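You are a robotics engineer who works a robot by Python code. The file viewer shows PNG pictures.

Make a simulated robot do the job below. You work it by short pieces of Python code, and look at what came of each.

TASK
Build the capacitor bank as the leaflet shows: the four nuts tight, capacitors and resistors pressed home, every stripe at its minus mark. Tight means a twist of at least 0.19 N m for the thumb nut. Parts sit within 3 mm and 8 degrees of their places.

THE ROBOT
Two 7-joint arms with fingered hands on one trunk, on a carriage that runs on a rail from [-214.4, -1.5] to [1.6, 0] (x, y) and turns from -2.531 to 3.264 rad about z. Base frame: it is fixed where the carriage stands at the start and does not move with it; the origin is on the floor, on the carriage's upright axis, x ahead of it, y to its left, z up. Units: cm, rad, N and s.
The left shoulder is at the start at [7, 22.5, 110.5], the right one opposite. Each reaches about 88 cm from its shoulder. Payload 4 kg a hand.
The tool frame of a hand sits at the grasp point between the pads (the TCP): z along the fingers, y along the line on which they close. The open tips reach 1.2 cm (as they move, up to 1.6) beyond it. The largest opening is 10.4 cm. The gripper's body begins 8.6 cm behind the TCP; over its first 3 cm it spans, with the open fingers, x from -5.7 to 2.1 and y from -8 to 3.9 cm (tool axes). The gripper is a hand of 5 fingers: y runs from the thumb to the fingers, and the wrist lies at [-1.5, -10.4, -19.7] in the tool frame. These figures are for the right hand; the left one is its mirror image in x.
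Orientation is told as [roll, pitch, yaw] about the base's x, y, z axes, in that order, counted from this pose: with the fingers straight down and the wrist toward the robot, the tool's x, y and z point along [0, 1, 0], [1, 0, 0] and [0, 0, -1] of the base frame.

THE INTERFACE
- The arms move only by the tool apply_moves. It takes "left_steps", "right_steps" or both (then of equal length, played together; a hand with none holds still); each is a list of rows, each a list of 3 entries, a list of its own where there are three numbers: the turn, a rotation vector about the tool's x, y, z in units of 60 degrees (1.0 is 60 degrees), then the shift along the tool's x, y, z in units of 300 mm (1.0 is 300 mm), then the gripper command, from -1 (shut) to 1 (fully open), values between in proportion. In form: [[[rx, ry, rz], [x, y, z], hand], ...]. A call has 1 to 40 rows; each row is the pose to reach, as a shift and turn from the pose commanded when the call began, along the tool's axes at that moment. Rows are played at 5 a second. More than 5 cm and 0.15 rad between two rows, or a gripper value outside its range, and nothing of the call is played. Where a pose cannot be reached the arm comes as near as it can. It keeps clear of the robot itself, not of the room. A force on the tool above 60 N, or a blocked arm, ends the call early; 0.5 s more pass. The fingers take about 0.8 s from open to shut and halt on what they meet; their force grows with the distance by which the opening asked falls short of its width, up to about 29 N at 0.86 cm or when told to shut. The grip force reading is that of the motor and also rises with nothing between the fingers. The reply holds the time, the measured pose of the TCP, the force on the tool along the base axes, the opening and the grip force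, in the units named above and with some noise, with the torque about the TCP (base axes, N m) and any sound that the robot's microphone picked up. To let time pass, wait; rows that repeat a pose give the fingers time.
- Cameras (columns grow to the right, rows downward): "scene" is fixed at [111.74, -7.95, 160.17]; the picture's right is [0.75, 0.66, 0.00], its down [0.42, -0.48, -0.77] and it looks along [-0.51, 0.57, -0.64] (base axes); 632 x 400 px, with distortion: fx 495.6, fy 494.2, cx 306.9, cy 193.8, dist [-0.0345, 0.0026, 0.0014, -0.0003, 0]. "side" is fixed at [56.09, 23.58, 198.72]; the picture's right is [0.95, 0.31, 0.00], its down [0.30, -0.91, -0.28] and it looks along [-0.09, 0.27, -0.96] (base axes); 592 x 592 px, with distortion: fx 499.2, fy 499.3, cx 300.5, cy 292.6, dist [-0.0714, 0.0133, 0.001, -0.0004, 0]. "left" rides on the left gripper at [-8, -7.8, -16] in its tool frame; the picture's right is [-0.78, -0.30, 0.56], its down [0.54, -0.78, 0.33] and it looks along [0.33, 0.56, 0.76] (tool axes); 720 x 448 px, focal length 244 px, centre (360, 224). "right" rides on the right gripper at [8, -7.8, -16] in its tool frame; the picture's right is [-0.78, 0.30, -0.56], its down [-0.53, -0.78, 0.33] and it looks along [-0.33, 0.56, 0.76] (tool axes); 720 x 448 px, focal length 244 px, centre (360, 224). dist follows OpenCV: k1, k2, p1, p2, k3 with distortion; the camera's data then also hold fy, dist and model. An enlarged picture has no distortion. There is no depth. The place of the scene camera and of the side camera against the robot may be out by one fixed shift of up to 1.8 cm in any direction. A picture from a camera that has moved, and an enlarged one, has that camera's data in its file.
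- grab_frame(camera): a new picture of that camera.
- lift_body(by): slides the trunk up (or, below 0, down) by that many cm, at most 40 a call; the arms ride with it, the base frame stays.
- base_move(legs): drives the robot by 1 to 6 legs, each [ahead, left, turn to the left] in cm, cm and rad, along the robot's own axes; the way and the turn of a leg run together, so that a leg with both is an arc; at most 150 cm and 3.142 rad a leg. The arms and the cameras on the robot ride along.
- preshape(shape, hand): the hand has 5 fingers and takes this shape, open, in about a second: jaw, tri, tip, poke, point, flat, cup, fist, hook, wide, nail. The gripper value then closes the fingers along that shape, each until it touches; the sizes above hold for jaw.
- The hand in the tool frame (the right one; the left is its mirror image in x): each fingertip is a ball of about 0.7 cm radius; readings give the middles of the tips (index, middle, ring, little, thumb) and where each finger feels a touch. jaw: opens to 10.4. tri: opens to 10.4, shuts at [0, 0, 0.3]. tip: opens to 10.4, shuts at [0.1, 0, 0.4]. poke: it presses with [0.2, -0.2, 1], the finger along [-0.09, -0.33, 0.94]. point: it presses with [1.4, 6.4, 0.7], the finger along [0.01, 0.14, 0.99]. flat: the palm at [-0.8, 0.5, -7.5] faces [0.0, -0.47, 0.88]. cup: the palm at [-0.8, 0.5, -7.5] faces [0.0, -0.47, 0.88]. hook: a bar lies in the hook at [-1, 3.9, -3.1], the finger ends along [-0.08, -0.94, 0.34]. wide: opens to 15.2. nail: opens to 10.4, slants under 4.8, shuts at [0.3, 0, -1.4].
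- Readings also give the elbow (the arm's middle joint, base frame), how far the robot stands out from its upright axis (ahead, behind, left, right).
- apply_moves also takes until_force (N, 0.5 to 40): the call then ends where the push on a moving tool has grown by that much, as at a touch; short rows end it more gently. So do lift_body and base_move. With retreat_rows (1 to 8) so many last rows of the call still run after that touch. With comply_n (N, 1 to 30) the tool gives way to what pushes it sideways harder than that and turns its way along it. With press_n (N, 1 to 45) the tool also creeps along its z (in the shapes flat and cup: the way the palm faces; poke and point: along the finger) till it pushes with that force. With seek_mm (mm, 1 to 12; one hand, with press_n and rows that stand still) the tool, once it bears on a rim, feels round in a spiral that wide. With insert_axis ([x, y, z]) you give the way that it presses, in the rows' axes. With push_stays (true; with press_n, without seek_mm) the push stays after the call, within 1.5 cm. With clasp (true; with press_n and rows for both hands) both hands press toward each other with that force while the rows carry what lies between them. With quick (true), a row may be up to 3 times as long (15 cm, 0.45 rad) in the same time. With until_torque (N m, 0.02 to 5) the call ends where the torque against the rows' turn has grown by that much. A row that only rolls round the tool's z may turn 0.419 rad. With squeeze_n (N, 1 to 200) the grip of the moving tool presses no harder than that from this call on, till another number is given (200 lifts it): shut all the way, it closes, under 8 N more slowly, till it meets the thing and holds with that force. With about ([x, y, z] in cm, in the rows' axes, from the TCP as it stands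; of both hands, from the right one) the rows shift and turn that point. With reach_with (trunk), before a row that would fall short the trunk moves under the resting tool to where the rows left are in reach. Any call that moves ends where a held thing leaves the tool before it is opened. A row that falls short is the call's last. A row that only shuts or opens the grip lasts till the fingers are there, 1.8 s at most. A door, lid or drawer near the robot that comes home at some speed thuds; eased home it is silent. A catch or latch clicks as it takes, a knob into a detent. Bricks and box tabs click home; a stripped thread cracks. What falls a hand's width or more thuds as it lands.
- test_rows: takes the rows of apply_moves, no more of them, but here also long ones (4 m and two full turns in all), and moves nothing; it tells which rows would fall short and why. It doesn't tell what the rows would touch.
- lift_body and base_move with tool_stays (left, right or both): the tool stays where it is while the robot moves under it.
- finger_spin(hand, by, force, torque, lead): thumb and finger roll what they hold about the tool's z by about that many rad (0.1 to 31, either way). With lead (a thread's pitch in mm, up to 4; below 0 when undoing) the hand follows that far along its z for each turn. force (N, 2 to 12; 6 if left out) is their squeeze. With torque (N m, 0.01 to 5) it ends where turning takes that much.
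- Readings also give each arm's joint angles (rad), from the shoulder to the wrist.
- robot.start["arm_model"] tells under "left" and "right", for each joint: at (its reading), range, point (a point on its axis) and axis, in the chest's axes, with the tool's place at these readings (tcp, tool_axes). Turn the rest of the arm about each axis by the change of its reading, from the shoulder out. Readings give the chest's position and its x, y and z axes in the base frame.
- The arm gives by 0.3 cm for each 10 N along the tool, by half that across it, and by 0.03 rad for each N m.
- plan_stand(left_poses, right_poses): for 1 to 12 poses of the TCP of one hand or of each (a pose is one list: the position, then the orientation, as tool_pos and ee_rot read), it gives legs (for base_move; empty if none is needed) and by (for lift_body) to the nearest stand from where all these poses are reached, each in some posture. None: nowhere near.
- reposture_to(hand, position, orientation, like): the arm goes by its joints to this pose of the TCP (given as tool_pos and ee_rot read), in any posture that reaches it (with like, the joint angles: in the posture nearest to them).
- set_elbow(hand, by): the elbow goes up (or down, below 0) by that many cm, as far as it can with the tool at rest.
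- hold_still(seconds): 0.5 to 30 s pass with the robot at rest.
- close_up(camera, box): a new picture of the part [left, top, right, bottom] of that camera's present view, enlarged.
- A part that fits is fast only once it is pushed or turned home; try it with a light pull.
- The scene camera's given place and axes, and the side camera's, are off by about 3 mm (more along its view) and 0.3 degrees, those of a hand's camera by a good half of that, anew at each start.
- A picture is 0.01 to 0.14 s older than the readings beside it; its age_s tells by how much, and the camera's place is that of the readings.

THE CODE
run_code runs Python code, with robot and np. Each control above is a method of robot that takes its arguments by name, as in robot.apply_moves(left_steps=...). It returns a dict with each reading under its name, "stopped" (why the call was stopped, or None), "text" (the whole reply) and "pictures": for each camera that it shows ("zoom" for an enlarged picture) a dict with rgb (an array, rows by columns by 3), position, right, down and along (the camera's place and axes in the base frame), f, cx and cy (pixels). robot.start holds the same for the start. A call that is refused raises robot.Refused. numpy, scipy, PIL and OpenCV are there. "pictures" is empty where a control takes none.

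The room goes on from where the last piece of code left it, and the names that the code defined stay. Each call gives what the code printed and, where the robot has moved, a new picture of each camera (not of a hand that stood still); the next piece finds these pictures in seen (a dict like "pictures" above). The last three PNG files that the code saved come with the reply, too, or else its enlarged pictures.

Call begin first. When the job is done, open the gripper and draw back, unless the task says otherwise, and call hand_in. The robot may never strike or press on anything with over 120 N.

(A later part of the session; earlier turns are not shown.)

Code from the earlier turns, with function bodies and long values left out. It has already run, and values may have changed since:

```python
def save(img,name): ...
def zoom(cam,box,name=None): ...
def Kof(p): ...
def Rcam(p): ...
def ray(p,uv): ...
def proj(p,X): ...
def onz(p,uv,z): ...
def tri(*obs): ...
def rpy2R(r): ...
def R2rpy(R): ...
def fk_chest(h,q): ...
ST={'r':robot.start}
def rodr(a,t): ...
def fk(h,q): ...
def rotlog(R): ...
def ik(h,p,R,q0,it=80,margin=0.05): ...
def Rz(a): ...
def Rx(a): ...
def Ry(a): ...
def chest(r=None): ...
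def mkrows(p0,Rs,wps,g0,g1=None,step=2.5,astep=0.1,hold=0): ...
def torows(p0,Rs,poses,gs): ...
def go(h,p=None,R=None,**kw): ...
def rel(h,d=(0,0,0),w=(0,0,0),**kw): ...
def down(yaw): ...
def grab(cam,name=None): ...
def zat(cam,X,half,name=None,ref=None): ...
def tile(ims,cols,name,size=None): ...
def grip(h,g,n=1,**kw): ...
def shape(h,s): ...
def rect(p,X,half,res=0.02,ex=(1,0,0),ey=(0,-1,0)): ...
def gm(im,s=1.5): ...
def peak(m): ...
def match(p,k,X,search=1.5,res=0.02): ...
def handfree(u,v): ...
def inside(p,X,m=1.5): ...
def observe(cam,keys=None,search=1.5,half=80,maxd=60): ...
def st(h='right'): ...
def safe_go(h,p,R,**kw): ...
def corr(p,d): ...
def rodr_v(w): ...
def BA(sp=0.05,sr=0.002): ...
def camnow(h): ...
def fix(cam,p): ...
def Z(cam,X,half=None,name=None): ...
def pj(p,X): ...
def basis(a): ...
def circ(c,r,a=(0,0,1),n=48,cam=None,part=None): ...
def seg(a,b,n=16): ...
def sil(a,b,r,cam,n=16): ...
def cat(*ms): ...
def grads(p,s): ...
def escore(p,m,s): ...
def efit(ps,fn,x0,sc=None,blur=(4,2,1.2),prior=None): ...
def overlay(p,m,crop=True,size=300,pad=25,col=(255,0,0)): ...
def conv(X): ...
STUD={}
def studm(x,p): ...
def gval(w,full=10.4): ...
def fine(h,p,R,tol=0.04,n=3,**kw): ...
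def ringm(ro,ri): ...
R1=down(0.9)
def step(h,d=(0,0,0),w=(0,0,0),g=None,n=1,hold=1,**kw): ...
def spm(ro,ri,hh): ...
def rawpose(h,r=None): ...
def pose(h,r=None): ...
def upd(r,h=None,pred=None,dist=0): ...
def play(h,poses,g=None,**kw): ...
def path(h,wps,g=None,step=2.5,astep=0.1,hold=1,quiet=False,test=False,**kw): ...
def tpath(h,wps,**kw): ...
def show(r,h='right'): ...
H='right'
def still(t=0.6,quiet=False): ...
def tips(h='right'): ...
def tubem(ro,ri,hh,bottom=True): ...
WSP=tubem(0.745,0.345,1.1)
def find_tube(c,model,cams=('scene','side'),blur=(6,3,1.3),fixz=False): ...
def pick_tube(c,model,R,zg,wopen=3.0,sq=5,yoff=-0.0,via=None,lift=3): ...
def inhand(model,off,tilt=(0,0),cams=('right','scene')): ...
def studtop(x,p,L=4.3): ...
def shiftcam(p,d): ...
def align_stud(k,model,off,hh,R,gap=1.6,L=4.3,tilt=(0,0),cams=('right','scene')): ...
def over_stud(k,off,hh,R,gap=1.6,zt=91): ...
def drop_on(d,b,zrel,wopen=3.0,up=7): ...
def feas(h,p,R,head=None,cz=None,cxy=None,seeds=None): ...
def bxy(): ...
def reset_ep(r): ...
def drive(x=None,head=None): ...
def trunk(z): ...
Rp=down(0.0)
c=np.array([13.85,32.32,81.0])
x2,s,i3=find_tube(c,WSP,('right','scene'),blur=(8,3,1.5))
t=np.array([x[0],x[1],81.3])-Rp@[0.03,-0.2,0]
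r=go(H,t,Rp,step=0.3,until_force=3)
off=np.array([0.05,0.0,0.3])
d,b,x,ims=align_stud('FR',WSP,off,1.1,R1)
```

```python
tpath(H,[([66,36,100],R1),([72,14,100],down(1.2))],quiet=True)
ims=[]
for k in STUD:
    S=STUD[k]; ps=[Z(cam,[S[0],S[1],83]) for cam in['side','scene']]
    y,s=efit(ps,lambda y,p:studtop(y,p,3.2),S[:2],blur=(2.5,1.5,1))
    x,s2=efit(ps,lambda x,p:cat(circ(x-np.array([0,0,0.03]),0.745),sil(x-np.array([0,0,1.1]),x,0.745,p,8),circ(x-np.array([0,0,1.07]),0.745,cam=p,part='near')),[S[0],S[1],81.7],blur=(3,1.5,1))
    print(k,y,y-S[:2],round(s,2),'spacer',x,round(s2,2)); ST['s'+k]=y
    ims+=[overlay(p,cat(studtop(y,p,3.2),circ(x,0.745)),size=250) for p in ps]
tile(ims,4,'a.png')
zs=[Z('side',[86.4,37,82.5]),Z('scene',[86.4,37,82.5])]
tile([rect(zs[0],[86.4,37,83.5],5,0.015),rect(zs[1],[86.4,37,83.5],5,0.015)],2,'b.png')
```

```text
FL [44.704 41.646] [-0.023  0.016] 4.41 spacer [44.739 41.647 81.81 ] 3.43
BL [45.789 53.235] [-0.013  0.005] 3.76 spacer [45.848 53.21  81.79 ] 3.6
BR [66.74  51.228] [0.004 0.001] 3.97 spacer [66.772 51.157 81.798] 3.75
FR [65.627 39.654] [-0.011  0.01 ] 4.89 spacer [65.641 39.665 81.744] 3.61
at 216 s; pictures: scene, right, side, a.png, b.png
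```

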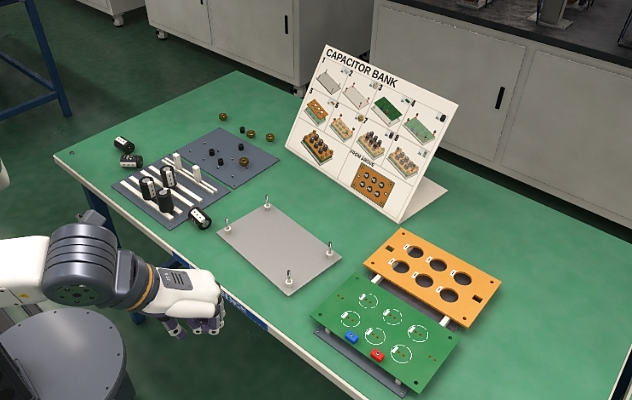

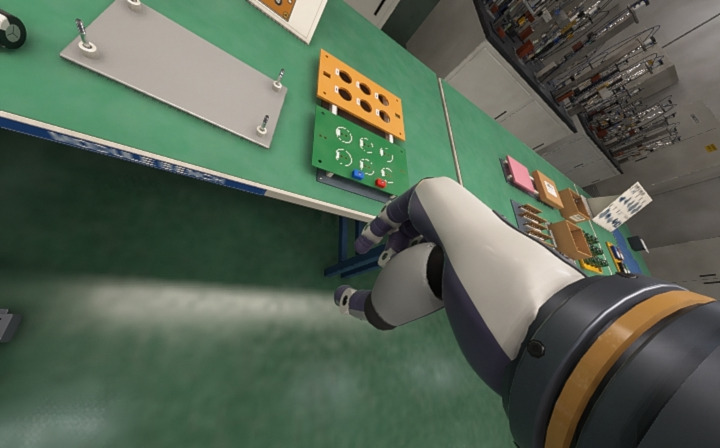

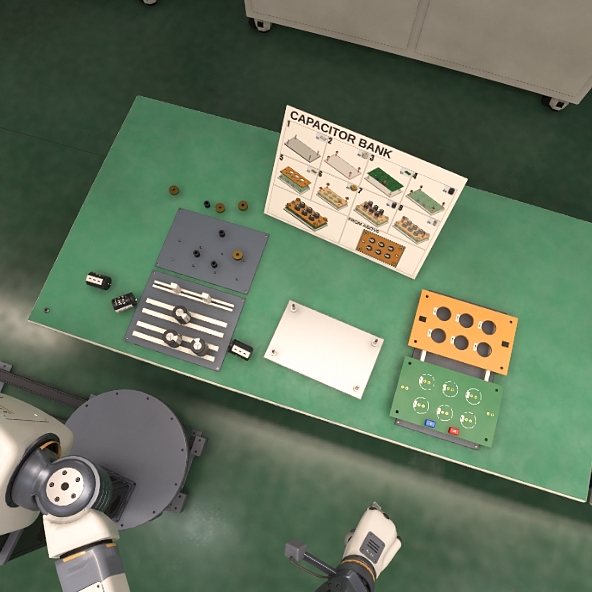

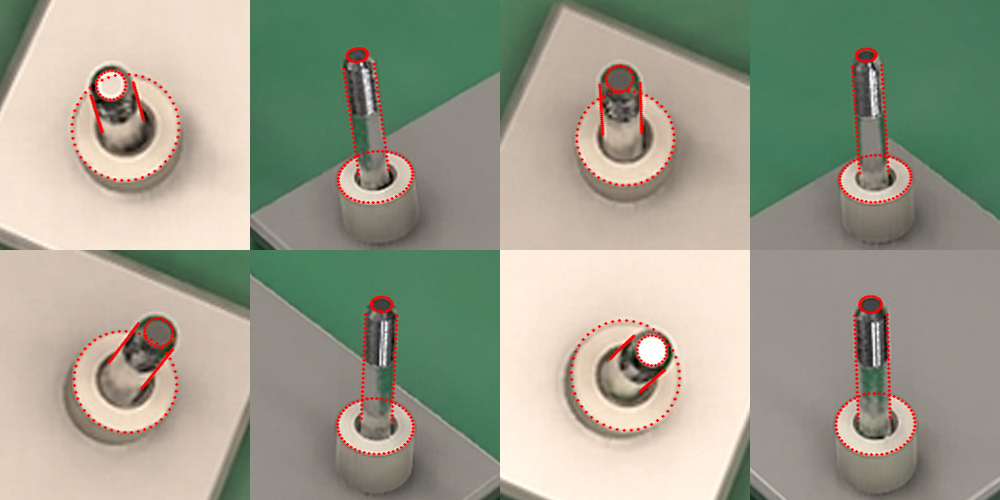

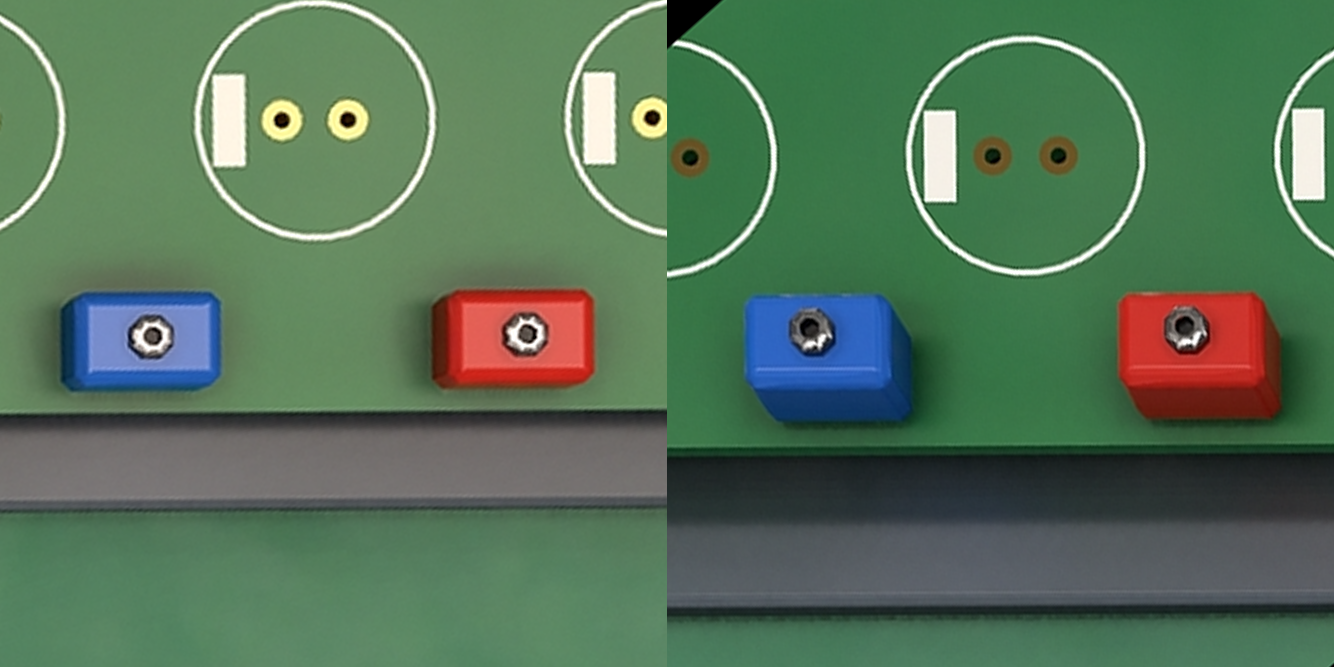

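```python
for k in STUD: STUD[k][:2]=(STUD[k][:2]+ST['s'+k])/2
SC=np.mean([STUD[k][:2] for k in STUD],0)
sx=(STUD['FR'][:2]+STUD['BR'][:2]-STUD['FL'][:2]-STUD['BL'][:2])/2; SYAW=np.arctan2(sx[1],sx[0]); print(SC,SYAW,np.linalg.norm(sx))
def xf(m,x):
    R=rodr_v([x[3],x[4],0])@Rz(x[5]); return m[0]@R.T+x[:3],m[1]@R.T
def rectm(cx,cy,a,b,z=0,n=12):
    P=[(cx-a,cy-b,z),(cx+a,cy-b,z),(cx+a,cy+b,z),(cx-a,cy+b,z)]
    return cat(*[seg(np.array(P[i])*0.95+np.array(P[(i+1)%4])*0.05,np.array(P[i])*0.05+np.array(P[(i+1)%4])*0.95,n) for i in range(4)])
def pcbmodel(hx=10.5,hy=5.82,hr=0.37,a=12.0,b=7.24,px=5.62,py=2.81,rx=10.2):
    ms=[circ([i*hx,j*hy,0],hr,n=16) for i in(-1,1) for j in(-1,1)]+[rectm(0,0,a,b,0,20)]
    for i in(-1,0,1):
        for j in(-1,1):
            ms+=[circ([i*px+k*0.5,j*py,0],0.3,n=8) for k in(-1,1)]+[rectm(i*px-1.29,j*py,0.24,0.69,0,4)]
    ms+=[circ([i*rx+k*0.5,0,0],0.3,n=8) for k in(-1,1) for i in(-1,1)]
    return cat(*ms)
ps=[Z('side',[86.4,43,82.4],62),Z('scene',[86.4,43,82.4],100)]
x,s=efit(ps,lambda x,p:xf(PCB0,x),[86.4,43.16,82.37,0,0,0.0068],sc=[.05,.05,.05,.004,.004,.004],blur=(2,1.2)) if (PCB0:=pcbmodel()) else 0
print(x,s)
y,s=efit(ps,lambda y,p:xf(pcbmodel(*y),x),[10.5,5.82,0.37,12,7.24,5.62,2.81,10.2],blur=(1.5,1)); print(y,s)
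PCB=pcbmodel(*y); PCBP=y
xb,s=efit(ps,lambda x,p:xf(PCB,x),x,sc=[.05,.05,.05,.004,.004,.004],blur=(1.2,)); print(xb,s)
tile([overlay(p,xf(PCB,xb),size=700) for p in ps],2,'a.png')
for yaw,tilt in [(np.pi/2,0),(np.pi/2,0.15)]:
    for head in [1.4,1.5,1.6]:
        print(tilt,head,feas('right',[83.7,36.9,83.4],Rx(tilt)@down(yaw),head,104,(1.6,0)))
```

```text
[55.721 46.437] -0.09514133525230684 21.02496563334212
[86.373 43.159 82.383 -0.005  0.001  0.007] 5.243109699259347
[10.515  5.816  0.361 12.011  7.222  5.607  2.806 10.213] 5.233387982083126
[86.373 43.159 82.386 -0.002  0.001  0.007] 5.302347698041208
0 1.4 (0.51, array([ 1.21,  1.26, -0.87,  0.55,  1.74, -1.28, -0.99]), array([ 58.,   9., 101.]))
0 1.5 (0.57, array([ 1.08,  1.44, -0.92,  0.6 ,  1.94, -1.24, -1.01]), array([ 58.,   9., 102.]))
0 1.6 (0.58, array([ 1.12,  1.6 , -1.21,  0.61,  2.21, -1.18, -1.08]), array([ 58.,  10., 104.]))
0.15 1.4 (0.63, array([ 1.04,  1.36, -0.86,  0.66,  2.03, -1.14, -1.05]), array([ 59.,   5., 101.]))
0.15 1.5 (0.66, array([ 0.43,  1.51, -0.4 ,  0.7 ,  2.2 , -1.1 , -1.1 ]), array([ 59.,   6., 102.]))
0.15 1.6 (0.55, array([ 1.79,  1.68, -1.85,  0.7 ,  2.31, -1.11, -1.15]), array([ 58.,   7., 103.]))
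at 216 s; pictures: a.png
```

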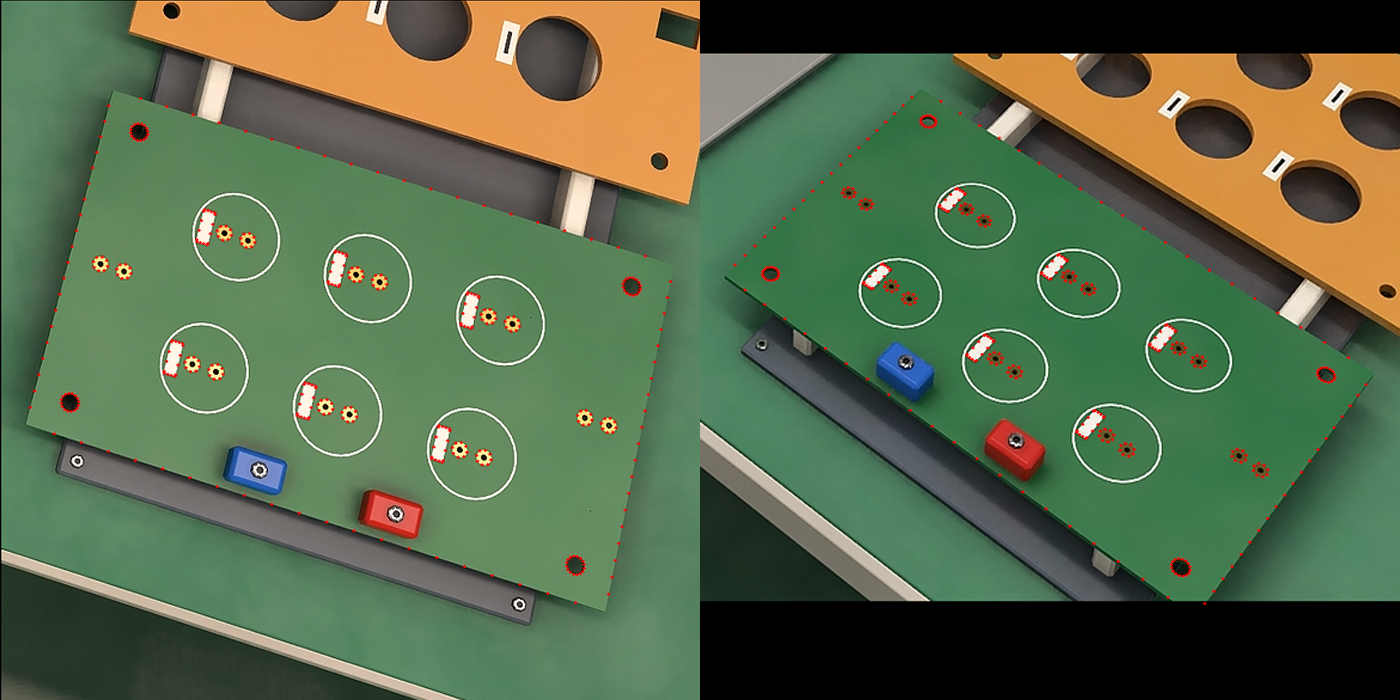

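```python
trunk(106); shape(H,'tri')
def Rb(x): return rodr_v([x[3],x[4],0])@Rz(x[5])
blue=xb[:3]+Rb(xb)@[-2.8,-6.21,0]; print(blue)
Rg=Rx(0.12)@down(np.pi/2+0.007)
tpath(H,[([80,30,95],Rg),([blue[0]+0.1,blue[1],90],Rg),([blue[0]+0.1,blue[1],86],Rg)],g=gval(3.2)); st(); print(tips())
def handerr(model,x,c,half=110,blur=(5,2.5,1.3)):
    """position error of the hand camera against a known model (true = believed + e)"""
    ph=Z('right',c,half)
    y,s=efit([ph],lambda y,p:xf(model,np.r_[x[:3]+y[:3],x[3:5],x[5]+y[3]]),[0,0,0,0],sc=[.08,.08,.08,.005],blur=blur,prior=lambda y:0.02*np.sum((y/[.2,.2,.15,.005])**2))
    return -y,s,overlay(ph,xf(model,np.r_[x[:3]+y[:3],x[3:5],x[5]+y[3]]),size=600)
e,s,im=handerr(PCB,xb,blue+[-3,3,0]); print(e,s); save(im,'a.png'); Z('scene',blue,None,'b.png');
```

```text
chest [  1.58  -0.02 106.26] None
[83.614 36.93  82.404]
t=221.9 right p=[83.7  36.9  85.86] rpy=[-0.005 -0.12   1.582] F=[-0.2, -0.4, -1.4] T=[0.0, -0.03, -0.01] w=3.15 gf=0.2
   q [1.274, 1.511, -1.326, 0.674, 2.271, -1.107, -1.112] elbow [58.52, 6.35, 105.25] chest [1.57, -0.02, 106.25]
[[ 0.81  2.34  0.46]
 [-0.98  2.32  0.39]
 [-2.52 -0.68 -5.63]
 [-3.69 -0.8  -6.15]
 [ 0.   -2.45  0.32]]
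[ 0.003 -0.095 -0.065 -0.   ] 2.589090316162991
at 222 s; pictures: scene, right, left, side, a.png, b.png
```

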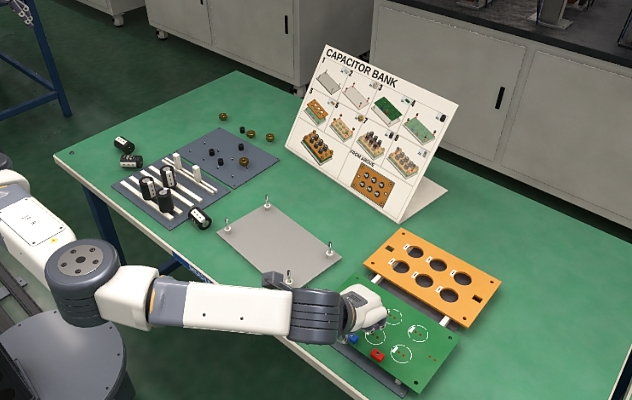

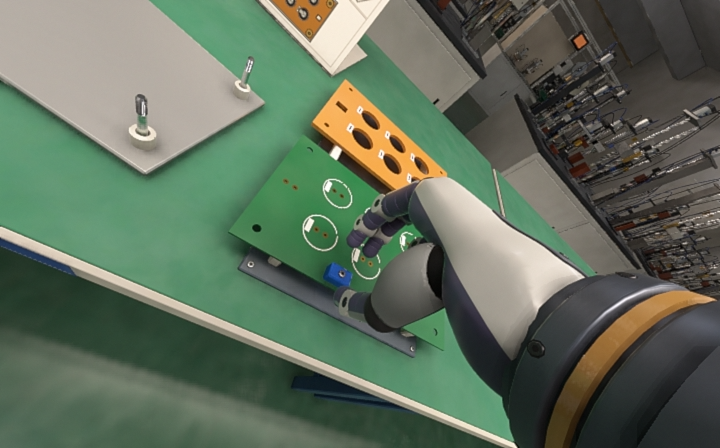

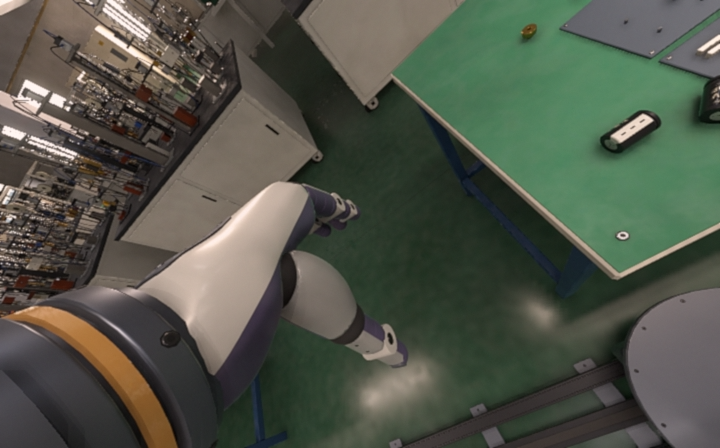

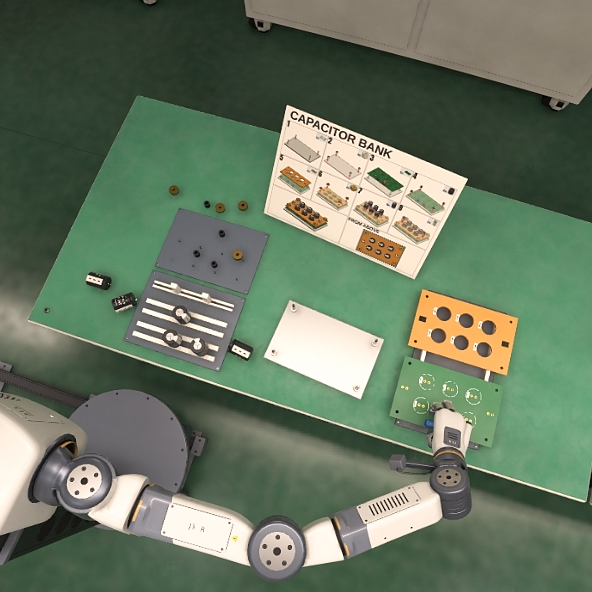

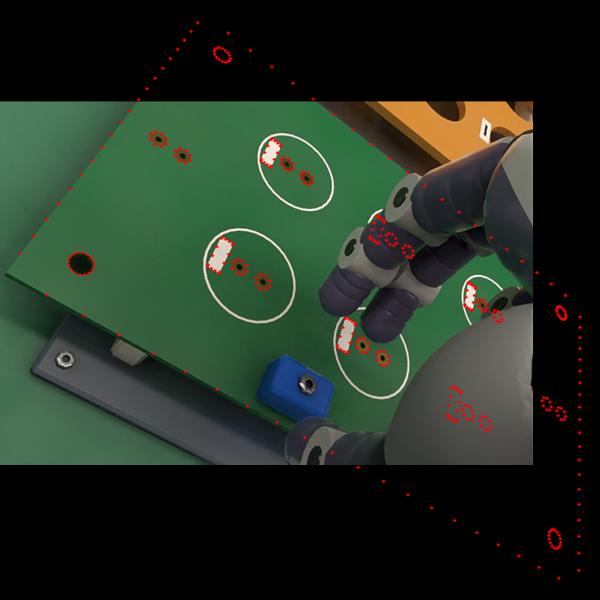

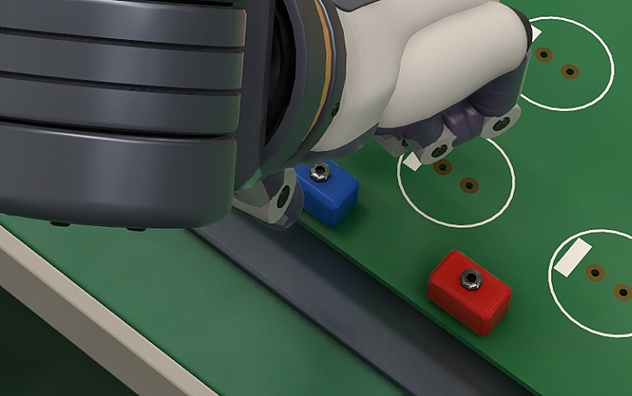

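```python
t=np.array([83.58,36.88,84.0])-e[:3]
go(H,t,Rg,step=0.5,g=gval(2.6))
r=step(H,[0,0,-0.8],n=10,until_force=1.5); 
r=still()
grip(H,-1,squeeze_n=20); r=still(); print(tips())
def track(model,x0,cams=('side','scene'),halves=(65,105),blur=(5,2.5,1.3),name=None,ims=None):
    ps=[Z(c,x0[:3],h) for c,h in zip(cams,halves)]
    x,s=efit(ps,lambda x,p:xf(model,x),x0,sc=[.08,.08,.08,.012,.008,.006],blur=blur)
    if name: tile([overlay(p,xf(model,x),size=500) for p in ps],len(ps),name)
    print('board',x,round(s,2)); return x
x1=track(PCB,xb,name='a.png'); Z('right',blue,None,'b.png');
```

```text
t=223.4 right p=[83.48 36.95 83.93] rpy=[-0.005 -0.12   1.582] F=[-0.3, 0.2, 0.6] T=[-0.01, -0.02, 0.0] w=2.74 gf=0.0
t=225.8 right p=[83.61 36.94 83.54] rpy=[-0.005 -0.12   1.582] F=[0.1, -0.5, 0.6] T=[0.01, 0.01, -0.01] w=2.75 gf=0.1
   STOPPED: stopped in row 9 (right hand): the force on the tool changed by as much as was asked; the commanded pose now lies on the row's line, as far along as the tool got
   right_touch: [-, [-1.29, 1.84, 1.15], -, -, -]
t=226.4 right p=[83.62 36.96 83.55] rpy=[-0.005 -0.12   1.582] F=[-0.34, 0.03, 0.43] T=[0.03, -0.02, 0.01] w=2.71 gf=0.0
   right_touch: [-, [-1.32, 1.8, 1.22], -, -, -]
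t=228.1 right p=[83.55 36.92 83.52] rpy=[ 0.003 -0.115  1.581] F=[-0.39, 0.44, 2.38] T=[0.02, -0.03, -0.02] w=1.09 gf=20.4
   right_touch: [[0.9, 0.46, 0.38], [-0.97, 0.55, 0.5], -, -, [0.05, -0.8, 0.3]]
[[ 0.96  0.98  0.35]
 [-0.74  1.04  0.31]
 [-2.5  -0.62 -6.06]
 [-3.69 -0.8  -6.54]
 [ 0.04 -1.4   0.13]]
board [86.357 43.083 82.399 -0.001  0.002  0.009] 4.45
at 228 s; pictures: scene, right, side, a.png, b.png
```

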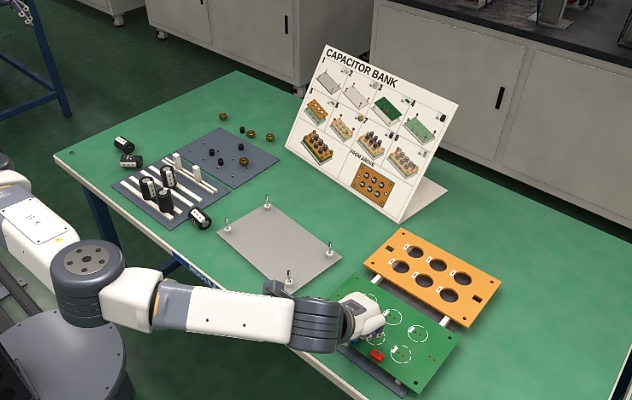

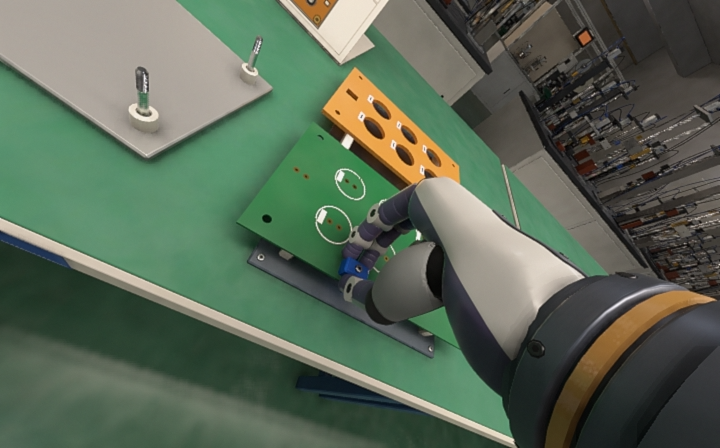

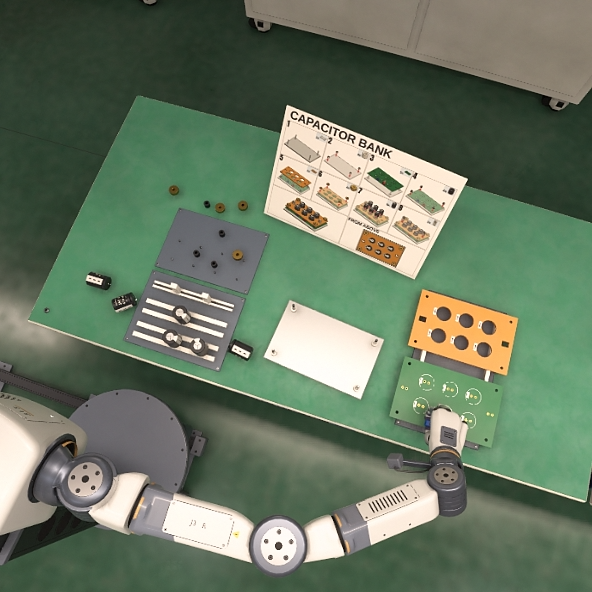

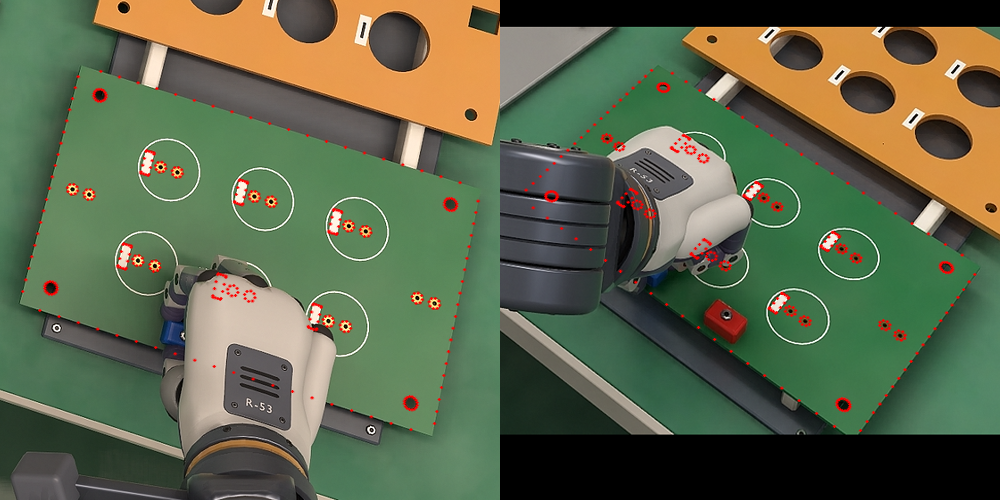

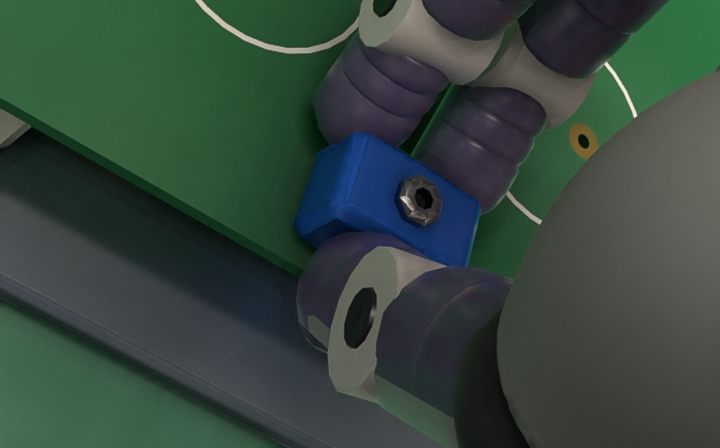

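```python
step(H,[0,0,0.5],n=5); still(); x1=track(PCB,x1+[0,0,0.35,-0.02,0,0])
step(H,[0,0,0.7],n=5); still(); print(tips()[[0,1,4]]); x1=track(PCB,x1+[0,0,0.55,-0.02,0,0],name='a.png',blur=(8,4,2,1.3)); Z('right',pose(H)[0],None,'b.png');
```

```text
t=230.1 right p=[83.52 36.93 83.94] rpy=[ 0.005 -0.113  1.581] F=[-0.06, -0.3, -1.49] T=[-0.03, -0.02, 0.0] w=0.99 gf=19.5
   right_touch: [[0.92, 0.49, 0.26], [-0.81, 0.55, 0.32], -, -, [-0.03, -0.87, 0.33]]
board [86.373 43.055 82.621 -0.018  0.017  0.01 ] 4.32
t=232.1 right p=[83.51 36.9  84.6 ] rpy=[ 0.005 -0.113  1.58 ] F=[0.22, 0.03, -1.32] T=[-0.08, 0.04, 0.02] w=1.03 gf=19.8
   right_touch: [[0.83, 0.56, 0.36], [-1.04, 0.48, 0.31], -, -, [-0.06, -0.89, 0.26]]
[[ 0.86  1.04  0.28]
 [-1.17  0.95  0.4 ]
 [ 0.04 -1.4   0.13]]
board [86.617 42.897 83.055 -0.041  0.048 -0.023] 4.14
at 232 s; pictures: scene, right, side, a.png, b.png
```

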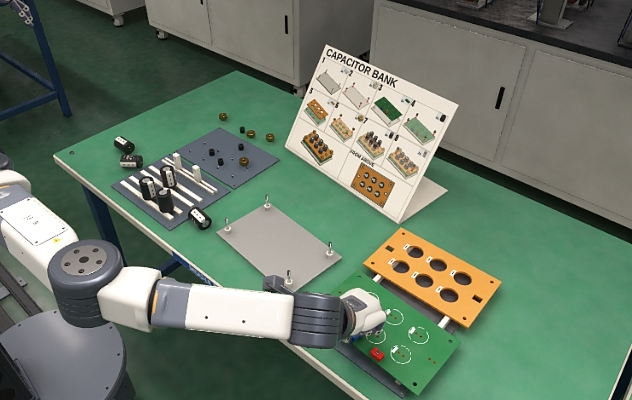

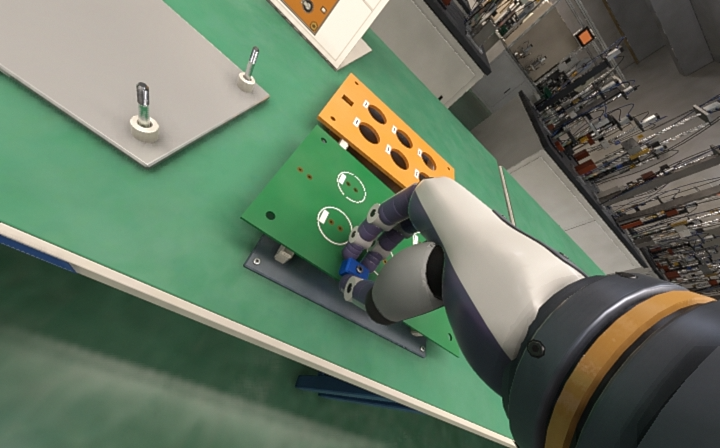

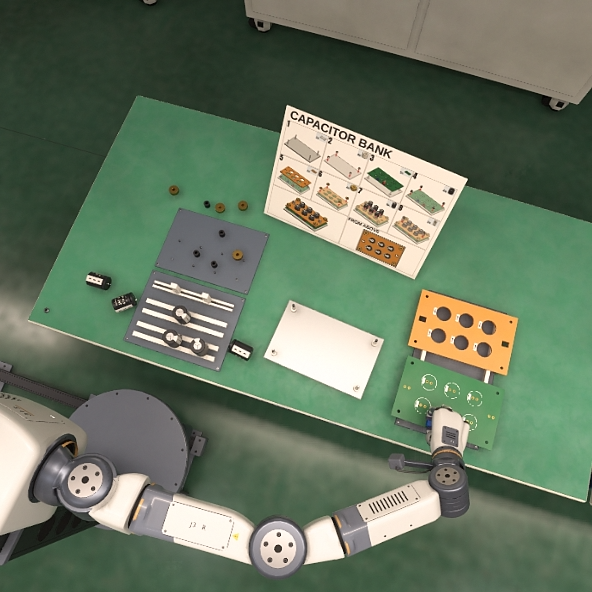

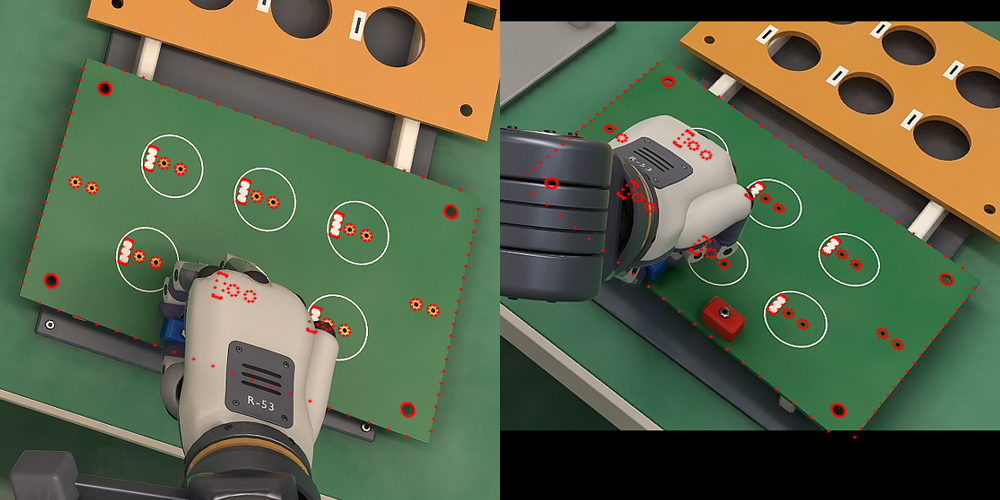

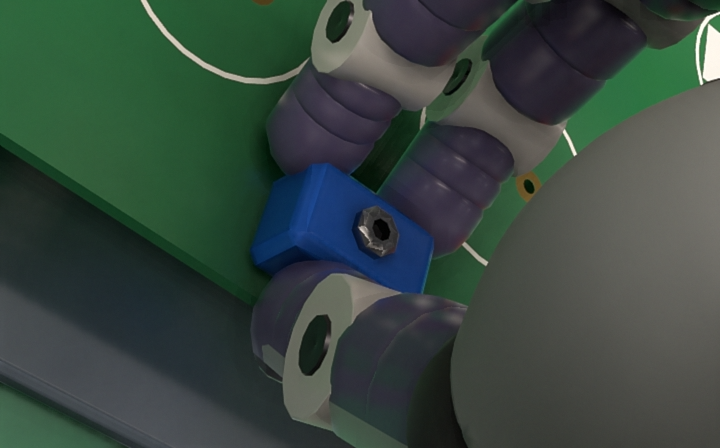

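```python
step(H,[0,0,0],w=[0.04,-0.045,0],n=6); still(); print(tips()[[0,1,4]].tolist()); x1=track(PCB,x1+[0,0,0.2,0.015,-0.015,0],blur=(8,4,2,1.3))
still(3); print(tips()[[0,1,4]].tolist()); x1=track(PCB,x1,name='a.png'); Z('right',pose(H)[0],None,'b.png');
def corner(x,a=7.6,b=7.2): return [round(float((x[:3]+Rb(x)@[i*a,j*b,0])[2]),2) for i,j in[(-1,-1),(1,-1),(1,1),(-1,1)]]
print(corner(x1))
```

```text
t=234.1 right p=[83.56 36.87 84.65] rpy=[-0.042 -0.154  1.582] F=[0.19, -0.01, -1.56] T=[-0.06, 0.07, -0.01] w=1.0 gf=20.1
   right_touch: [[0.91, 0.5, 0.22], [-0.96, 0.47, 0.22], -, -, [-0.08, -0.99, 0.32]]
[[0.87, 1.03, 0.34], [-0.99, 0.99, 0.39], [-0.13, -1.49, 0.22]]
board [86.498 43.008 83.286 -0.021  0.028  0.009] 4.37
t=237.1 right p=[83.56 36.88 84.65] rpy=[-0.042 -0.156  1.583] F=[0.09, 0.06, -1.61] T=[-0.07, 0.07, -0.02] w=1.0 gf=20.0
   right_touch: [[0.83, 0.5, 0.25], [-0.97, 0.54, 0.33], -, -, [-0.06, -0.87, 0.25]]
[[0.87, 1.03, 0.34], [-0.99, 0.99, 0.39], [-0.13, -1.49, 0.22]]
board [86.496 43.017 83.281 -0.02   0.028  0.009] 4.35
[83.64, 83.21, 82.93, 83.35]
at 237 s; pictures: scene, side, a.png, b.png
```

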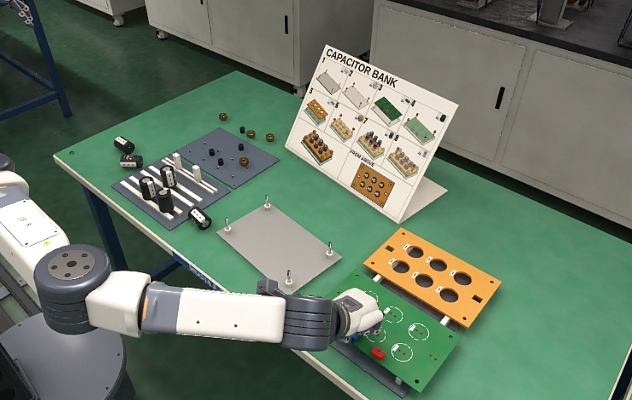

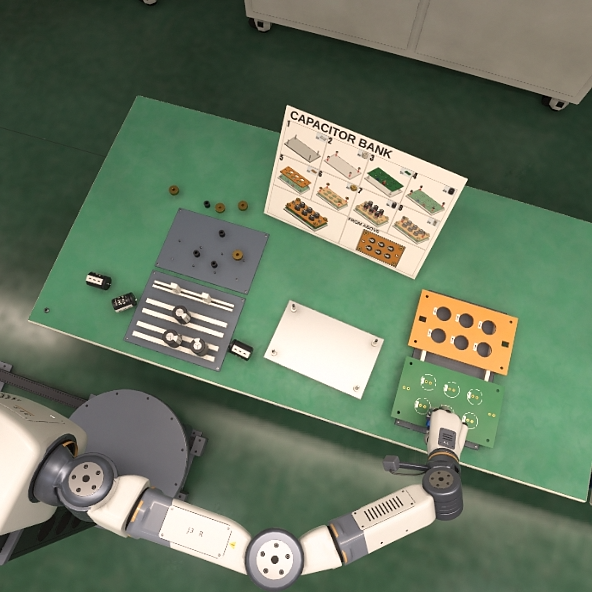

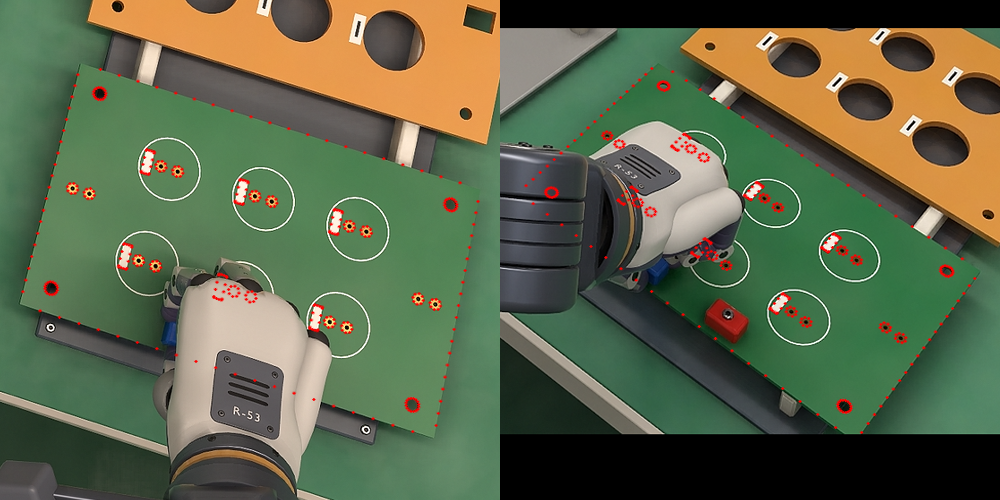

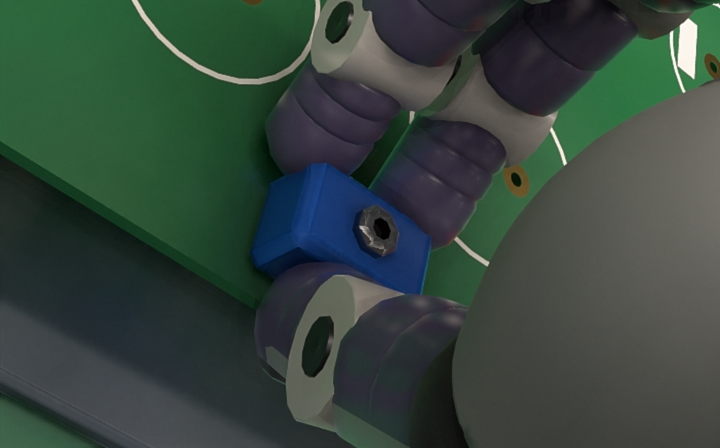

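```python
def smooth(h,p,R,v=0.8,w=0.03,**kw):
    p0,Rs=pose(h); p=np.array(p,float); ww=rotlog(Rs.T@R); n=int(max(3,np.ceil(1.5*max(np.linalg.norm(p-p0)/v,np.linalg.norm(ww)/w))))
    ts=[(1-np.cos(np.pi*i/n))/2 for i in range(1,n+1)]+[1]
    r=play(h,[(p0+(p-p0)*t,Rs@rodr_v(ww*t)) for t in ts],**kw)
    if r['stopped']: show(r,h)
    return r
def moveobj(x,xt,**kw):
    """move the hand so that the held board goes from pose x to pose xt"""
    p,R=pose(H); D=Rb(xt)@Rb(x).T
    return smooth(H,np.array(xt[:3])+D@(p-x[:3]),D@R,**kw)
xt=np.array([86.0,43.0,86.9,0.0,0.0,0.0]); moveobj(x1,xt,v=0.5); still(); print(tips()[[0,1,4]].tolist())
x1=track(PCB,xt,blur=(8,4,2,1.3),name='a.png'); print(corner(x1,12,7.2))
```

```text
t=240.5 right p=[82.71 36.83 88.1 ] rpy=[-0.074 -0.176  1.578] F=[-0.16, -0.03, -1.72] T=[-0.11, 0.06, -0.01] w=1.03 gf=20.2
   right_touch: [[0.88, 0.43, 0.18], [-0.87, 0.53, 0.3], -, -, [-0.04, -0.86, 0.26]]
[[0.87, 1.03, 0.34], [-0.93, 0.92, 0.39], [0.0, -1.35, 0.2]]
board [85.923 42.996 86.937  0.002  0.    -0.005] 4.27
[86.93, 86.92, 86.95, 86.95]
at 241 s; pictures: scene, right, side, a.png
```

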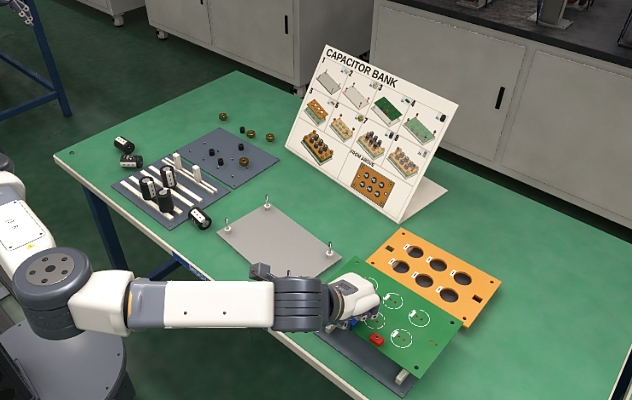

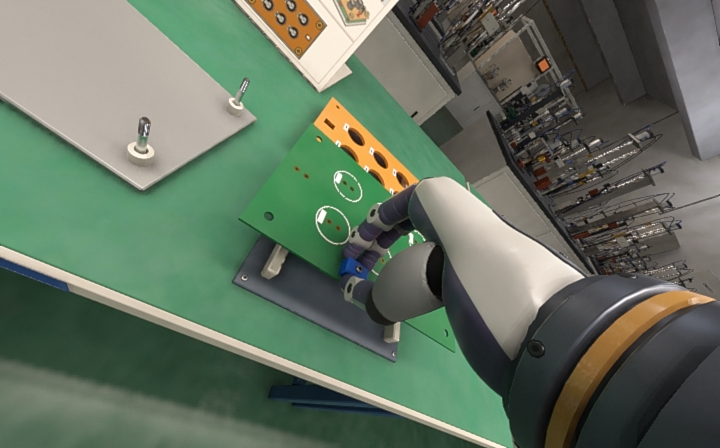

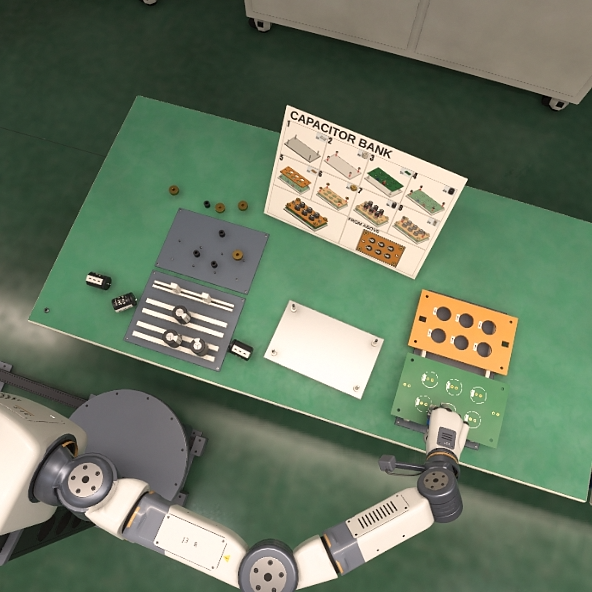

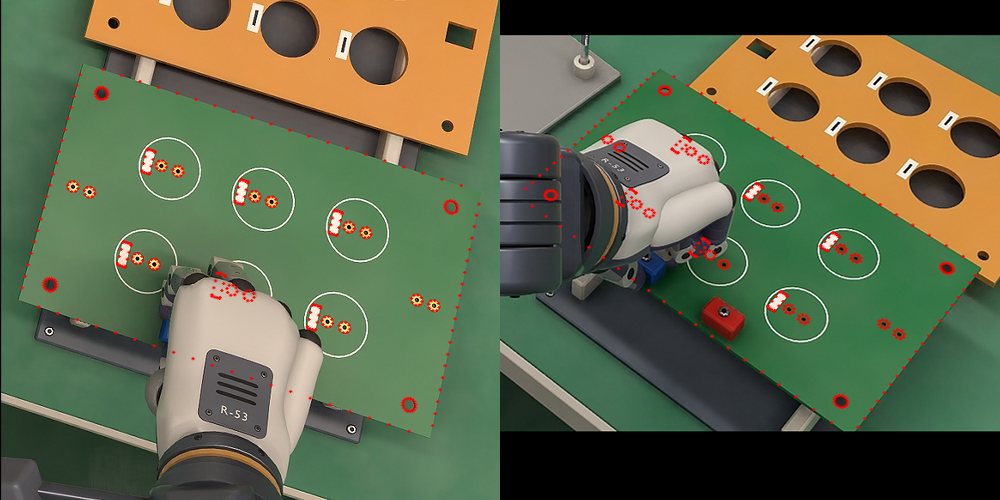

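```python
xt=np.array([SC[0],SC[1],86.9,0,0,SYAW])
p,R=pose(H); D=Rb(xt)@Rb(x1).T; print(path(H,[(xt[:3]+D@(p-x1[:3]),D@R)],test=True,quiet=True))
moveobj(x1,xt,v=1.2); still(); st(); print(tips()[[0,1,4]].tolist())
x1=track(PCB,xt,blur=(8,4,2,1.3),name='a.png'); print(corner(x1,12,7.2))
```

```text
True
t=249.4 right p=[52.28 40.58 88.17] rpy=[-0.074 -0.171  1.491] F=[-0.03, 0.09, -1.74] T=[-0.09, 0.05, -0.03] w=0.94 gf=19.7
   right_touch: [[0.86, 0.5, 0.18], [-0.57, 0.52, 0.19], -, -, [0.0, -1.0, 0.39]]
   q [0.969, 1.876, -1.115, 2.171, 1.148, -0.656, 0.593] elbow [57.24, -3.72, 111.78] chest [1.66, 0.07, 106.41]
[[0.96, 0.97, 0.32], [-0.66, 1.05, 0.25], [0.01, -1.44, 0.18]]
board [55.334 46.597 86.529 -0.027  0.055 -0.041] 4.07
[87.38, 86.09, 85.68, 86.96]
at 249 s; pictures: scene, right, side, a.png
```

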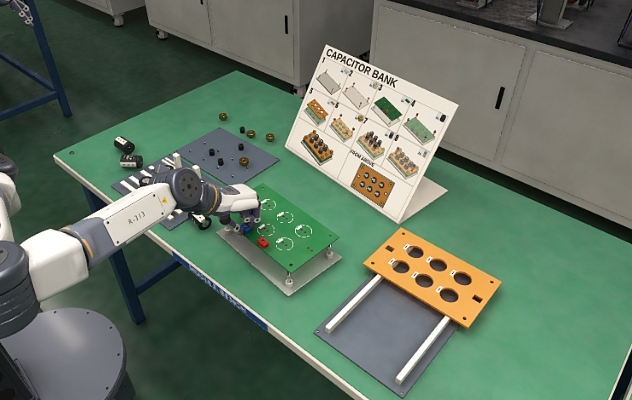

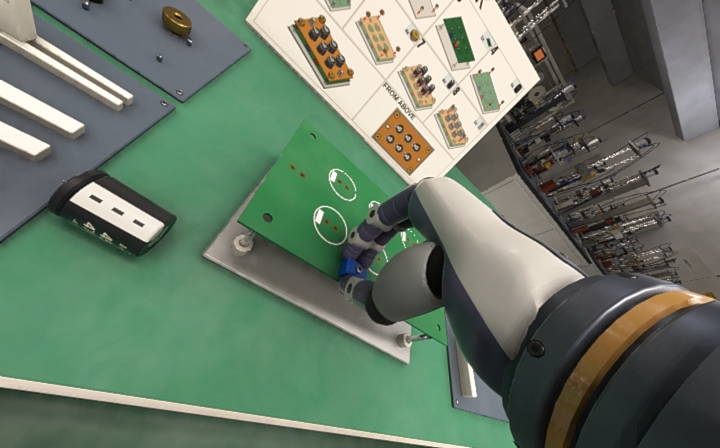

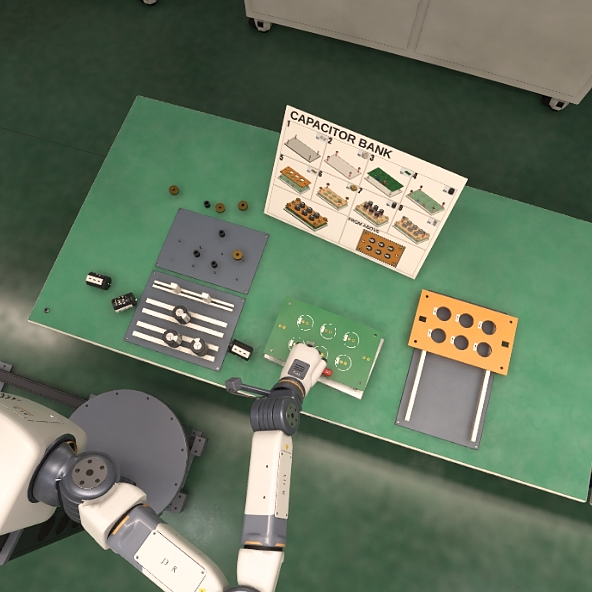

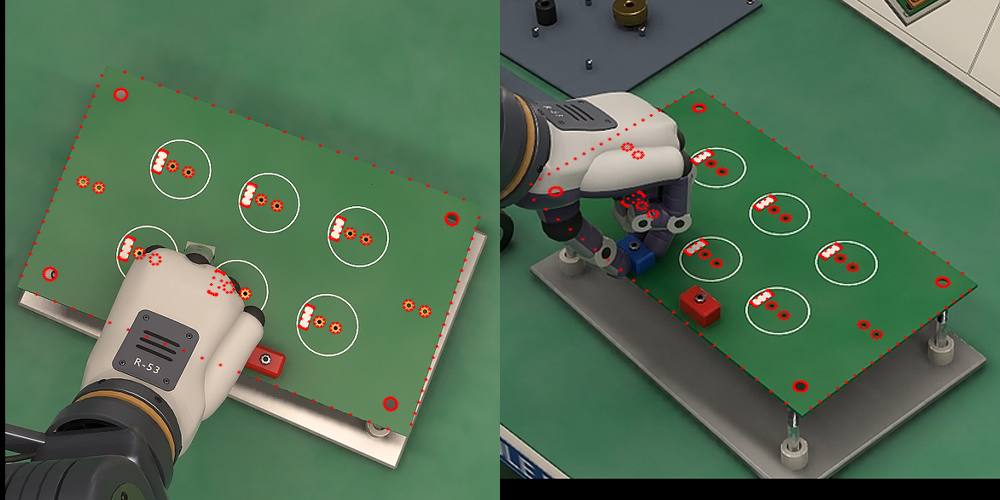

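```python
def holes(x): return np.array([x[:3]+Rb(x)@[i*10.515,j*5.816,0] for i,j in[(-1,-1),(1,-1),(1,1),(-1,1)]])
SS=np.array([STUD[k][:2] for k in['FL','FR','BR','BL']])
def herr(x):
    h=holes(x); print('hole err',(h[:,:2]-SS).round(2).tolist(),'z',h[:,2].round(2)); return np.abs(h[:,:2]-SS).max()
for z in [86.3,85.9,85.65]:
    xt=np.array([SC[0],SC[1],z,0,0,SYAW]); moveobj(x1,xt,v=0.3,w=0.015); still(0.5,True)
    x1=track(PCB,xt,blur=(6,3,1.3),name='a.png'); herr(x1); print(tips()[[0,1,4]].tolist())
```

```text
board [56.187 45.406 85.291 -0.25   0.269 -0.173] 2.07
hole err [[0.65, 0.34], [-0.17, -1.86], [0.27, -2.39], [1.12, -0.21]] z [89.24 84.67 81.35 85.91]
[[0.78, 0.64, 0.28], [-0.57, 0.89, 0.45], [0.12, -1.03, 0.1]]
t=258.3 right p=[51.85 40.94 86.37] rpy=[-0.322 -0.422  1.563] F=[0.7, -0.2, -0.1] T=[0.02, 0.01, -0.01] w=0.01 gf=15.8
   STOPPED: stopped in row 28 (right hand): the held thing left the tool; the commanded pose is now the measured one
board [55.956 45.872 85.986  0.047 -0.01  -0.093] 1.78
hole err [[0.23, -0.58], [0.26, -0.54], [0.22, -0.55], [0.23, -0.6]] z [85.65 85.77 86.32 86.2 ]
[[0.94, 0.48, 0.51], [-0.89, -0.29, 0.09], [0.23, -0.18, 0.22]]
board [55.943 45.93  85.146  0.064  0.187 -0.074] 1.95
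hole err [[0.47, -0.79], [0.15, -0.22], [-0.04, -0.22], [0.3, -0.8]] z [86.86 82.86 83.44 87.43]
[[0.86, 0.45, 0.45], [-0.99, -0.63, -0.08], [0.13, 0.28, -0.01]]
at 264 s; pictures: scene, right, side, a.png
```

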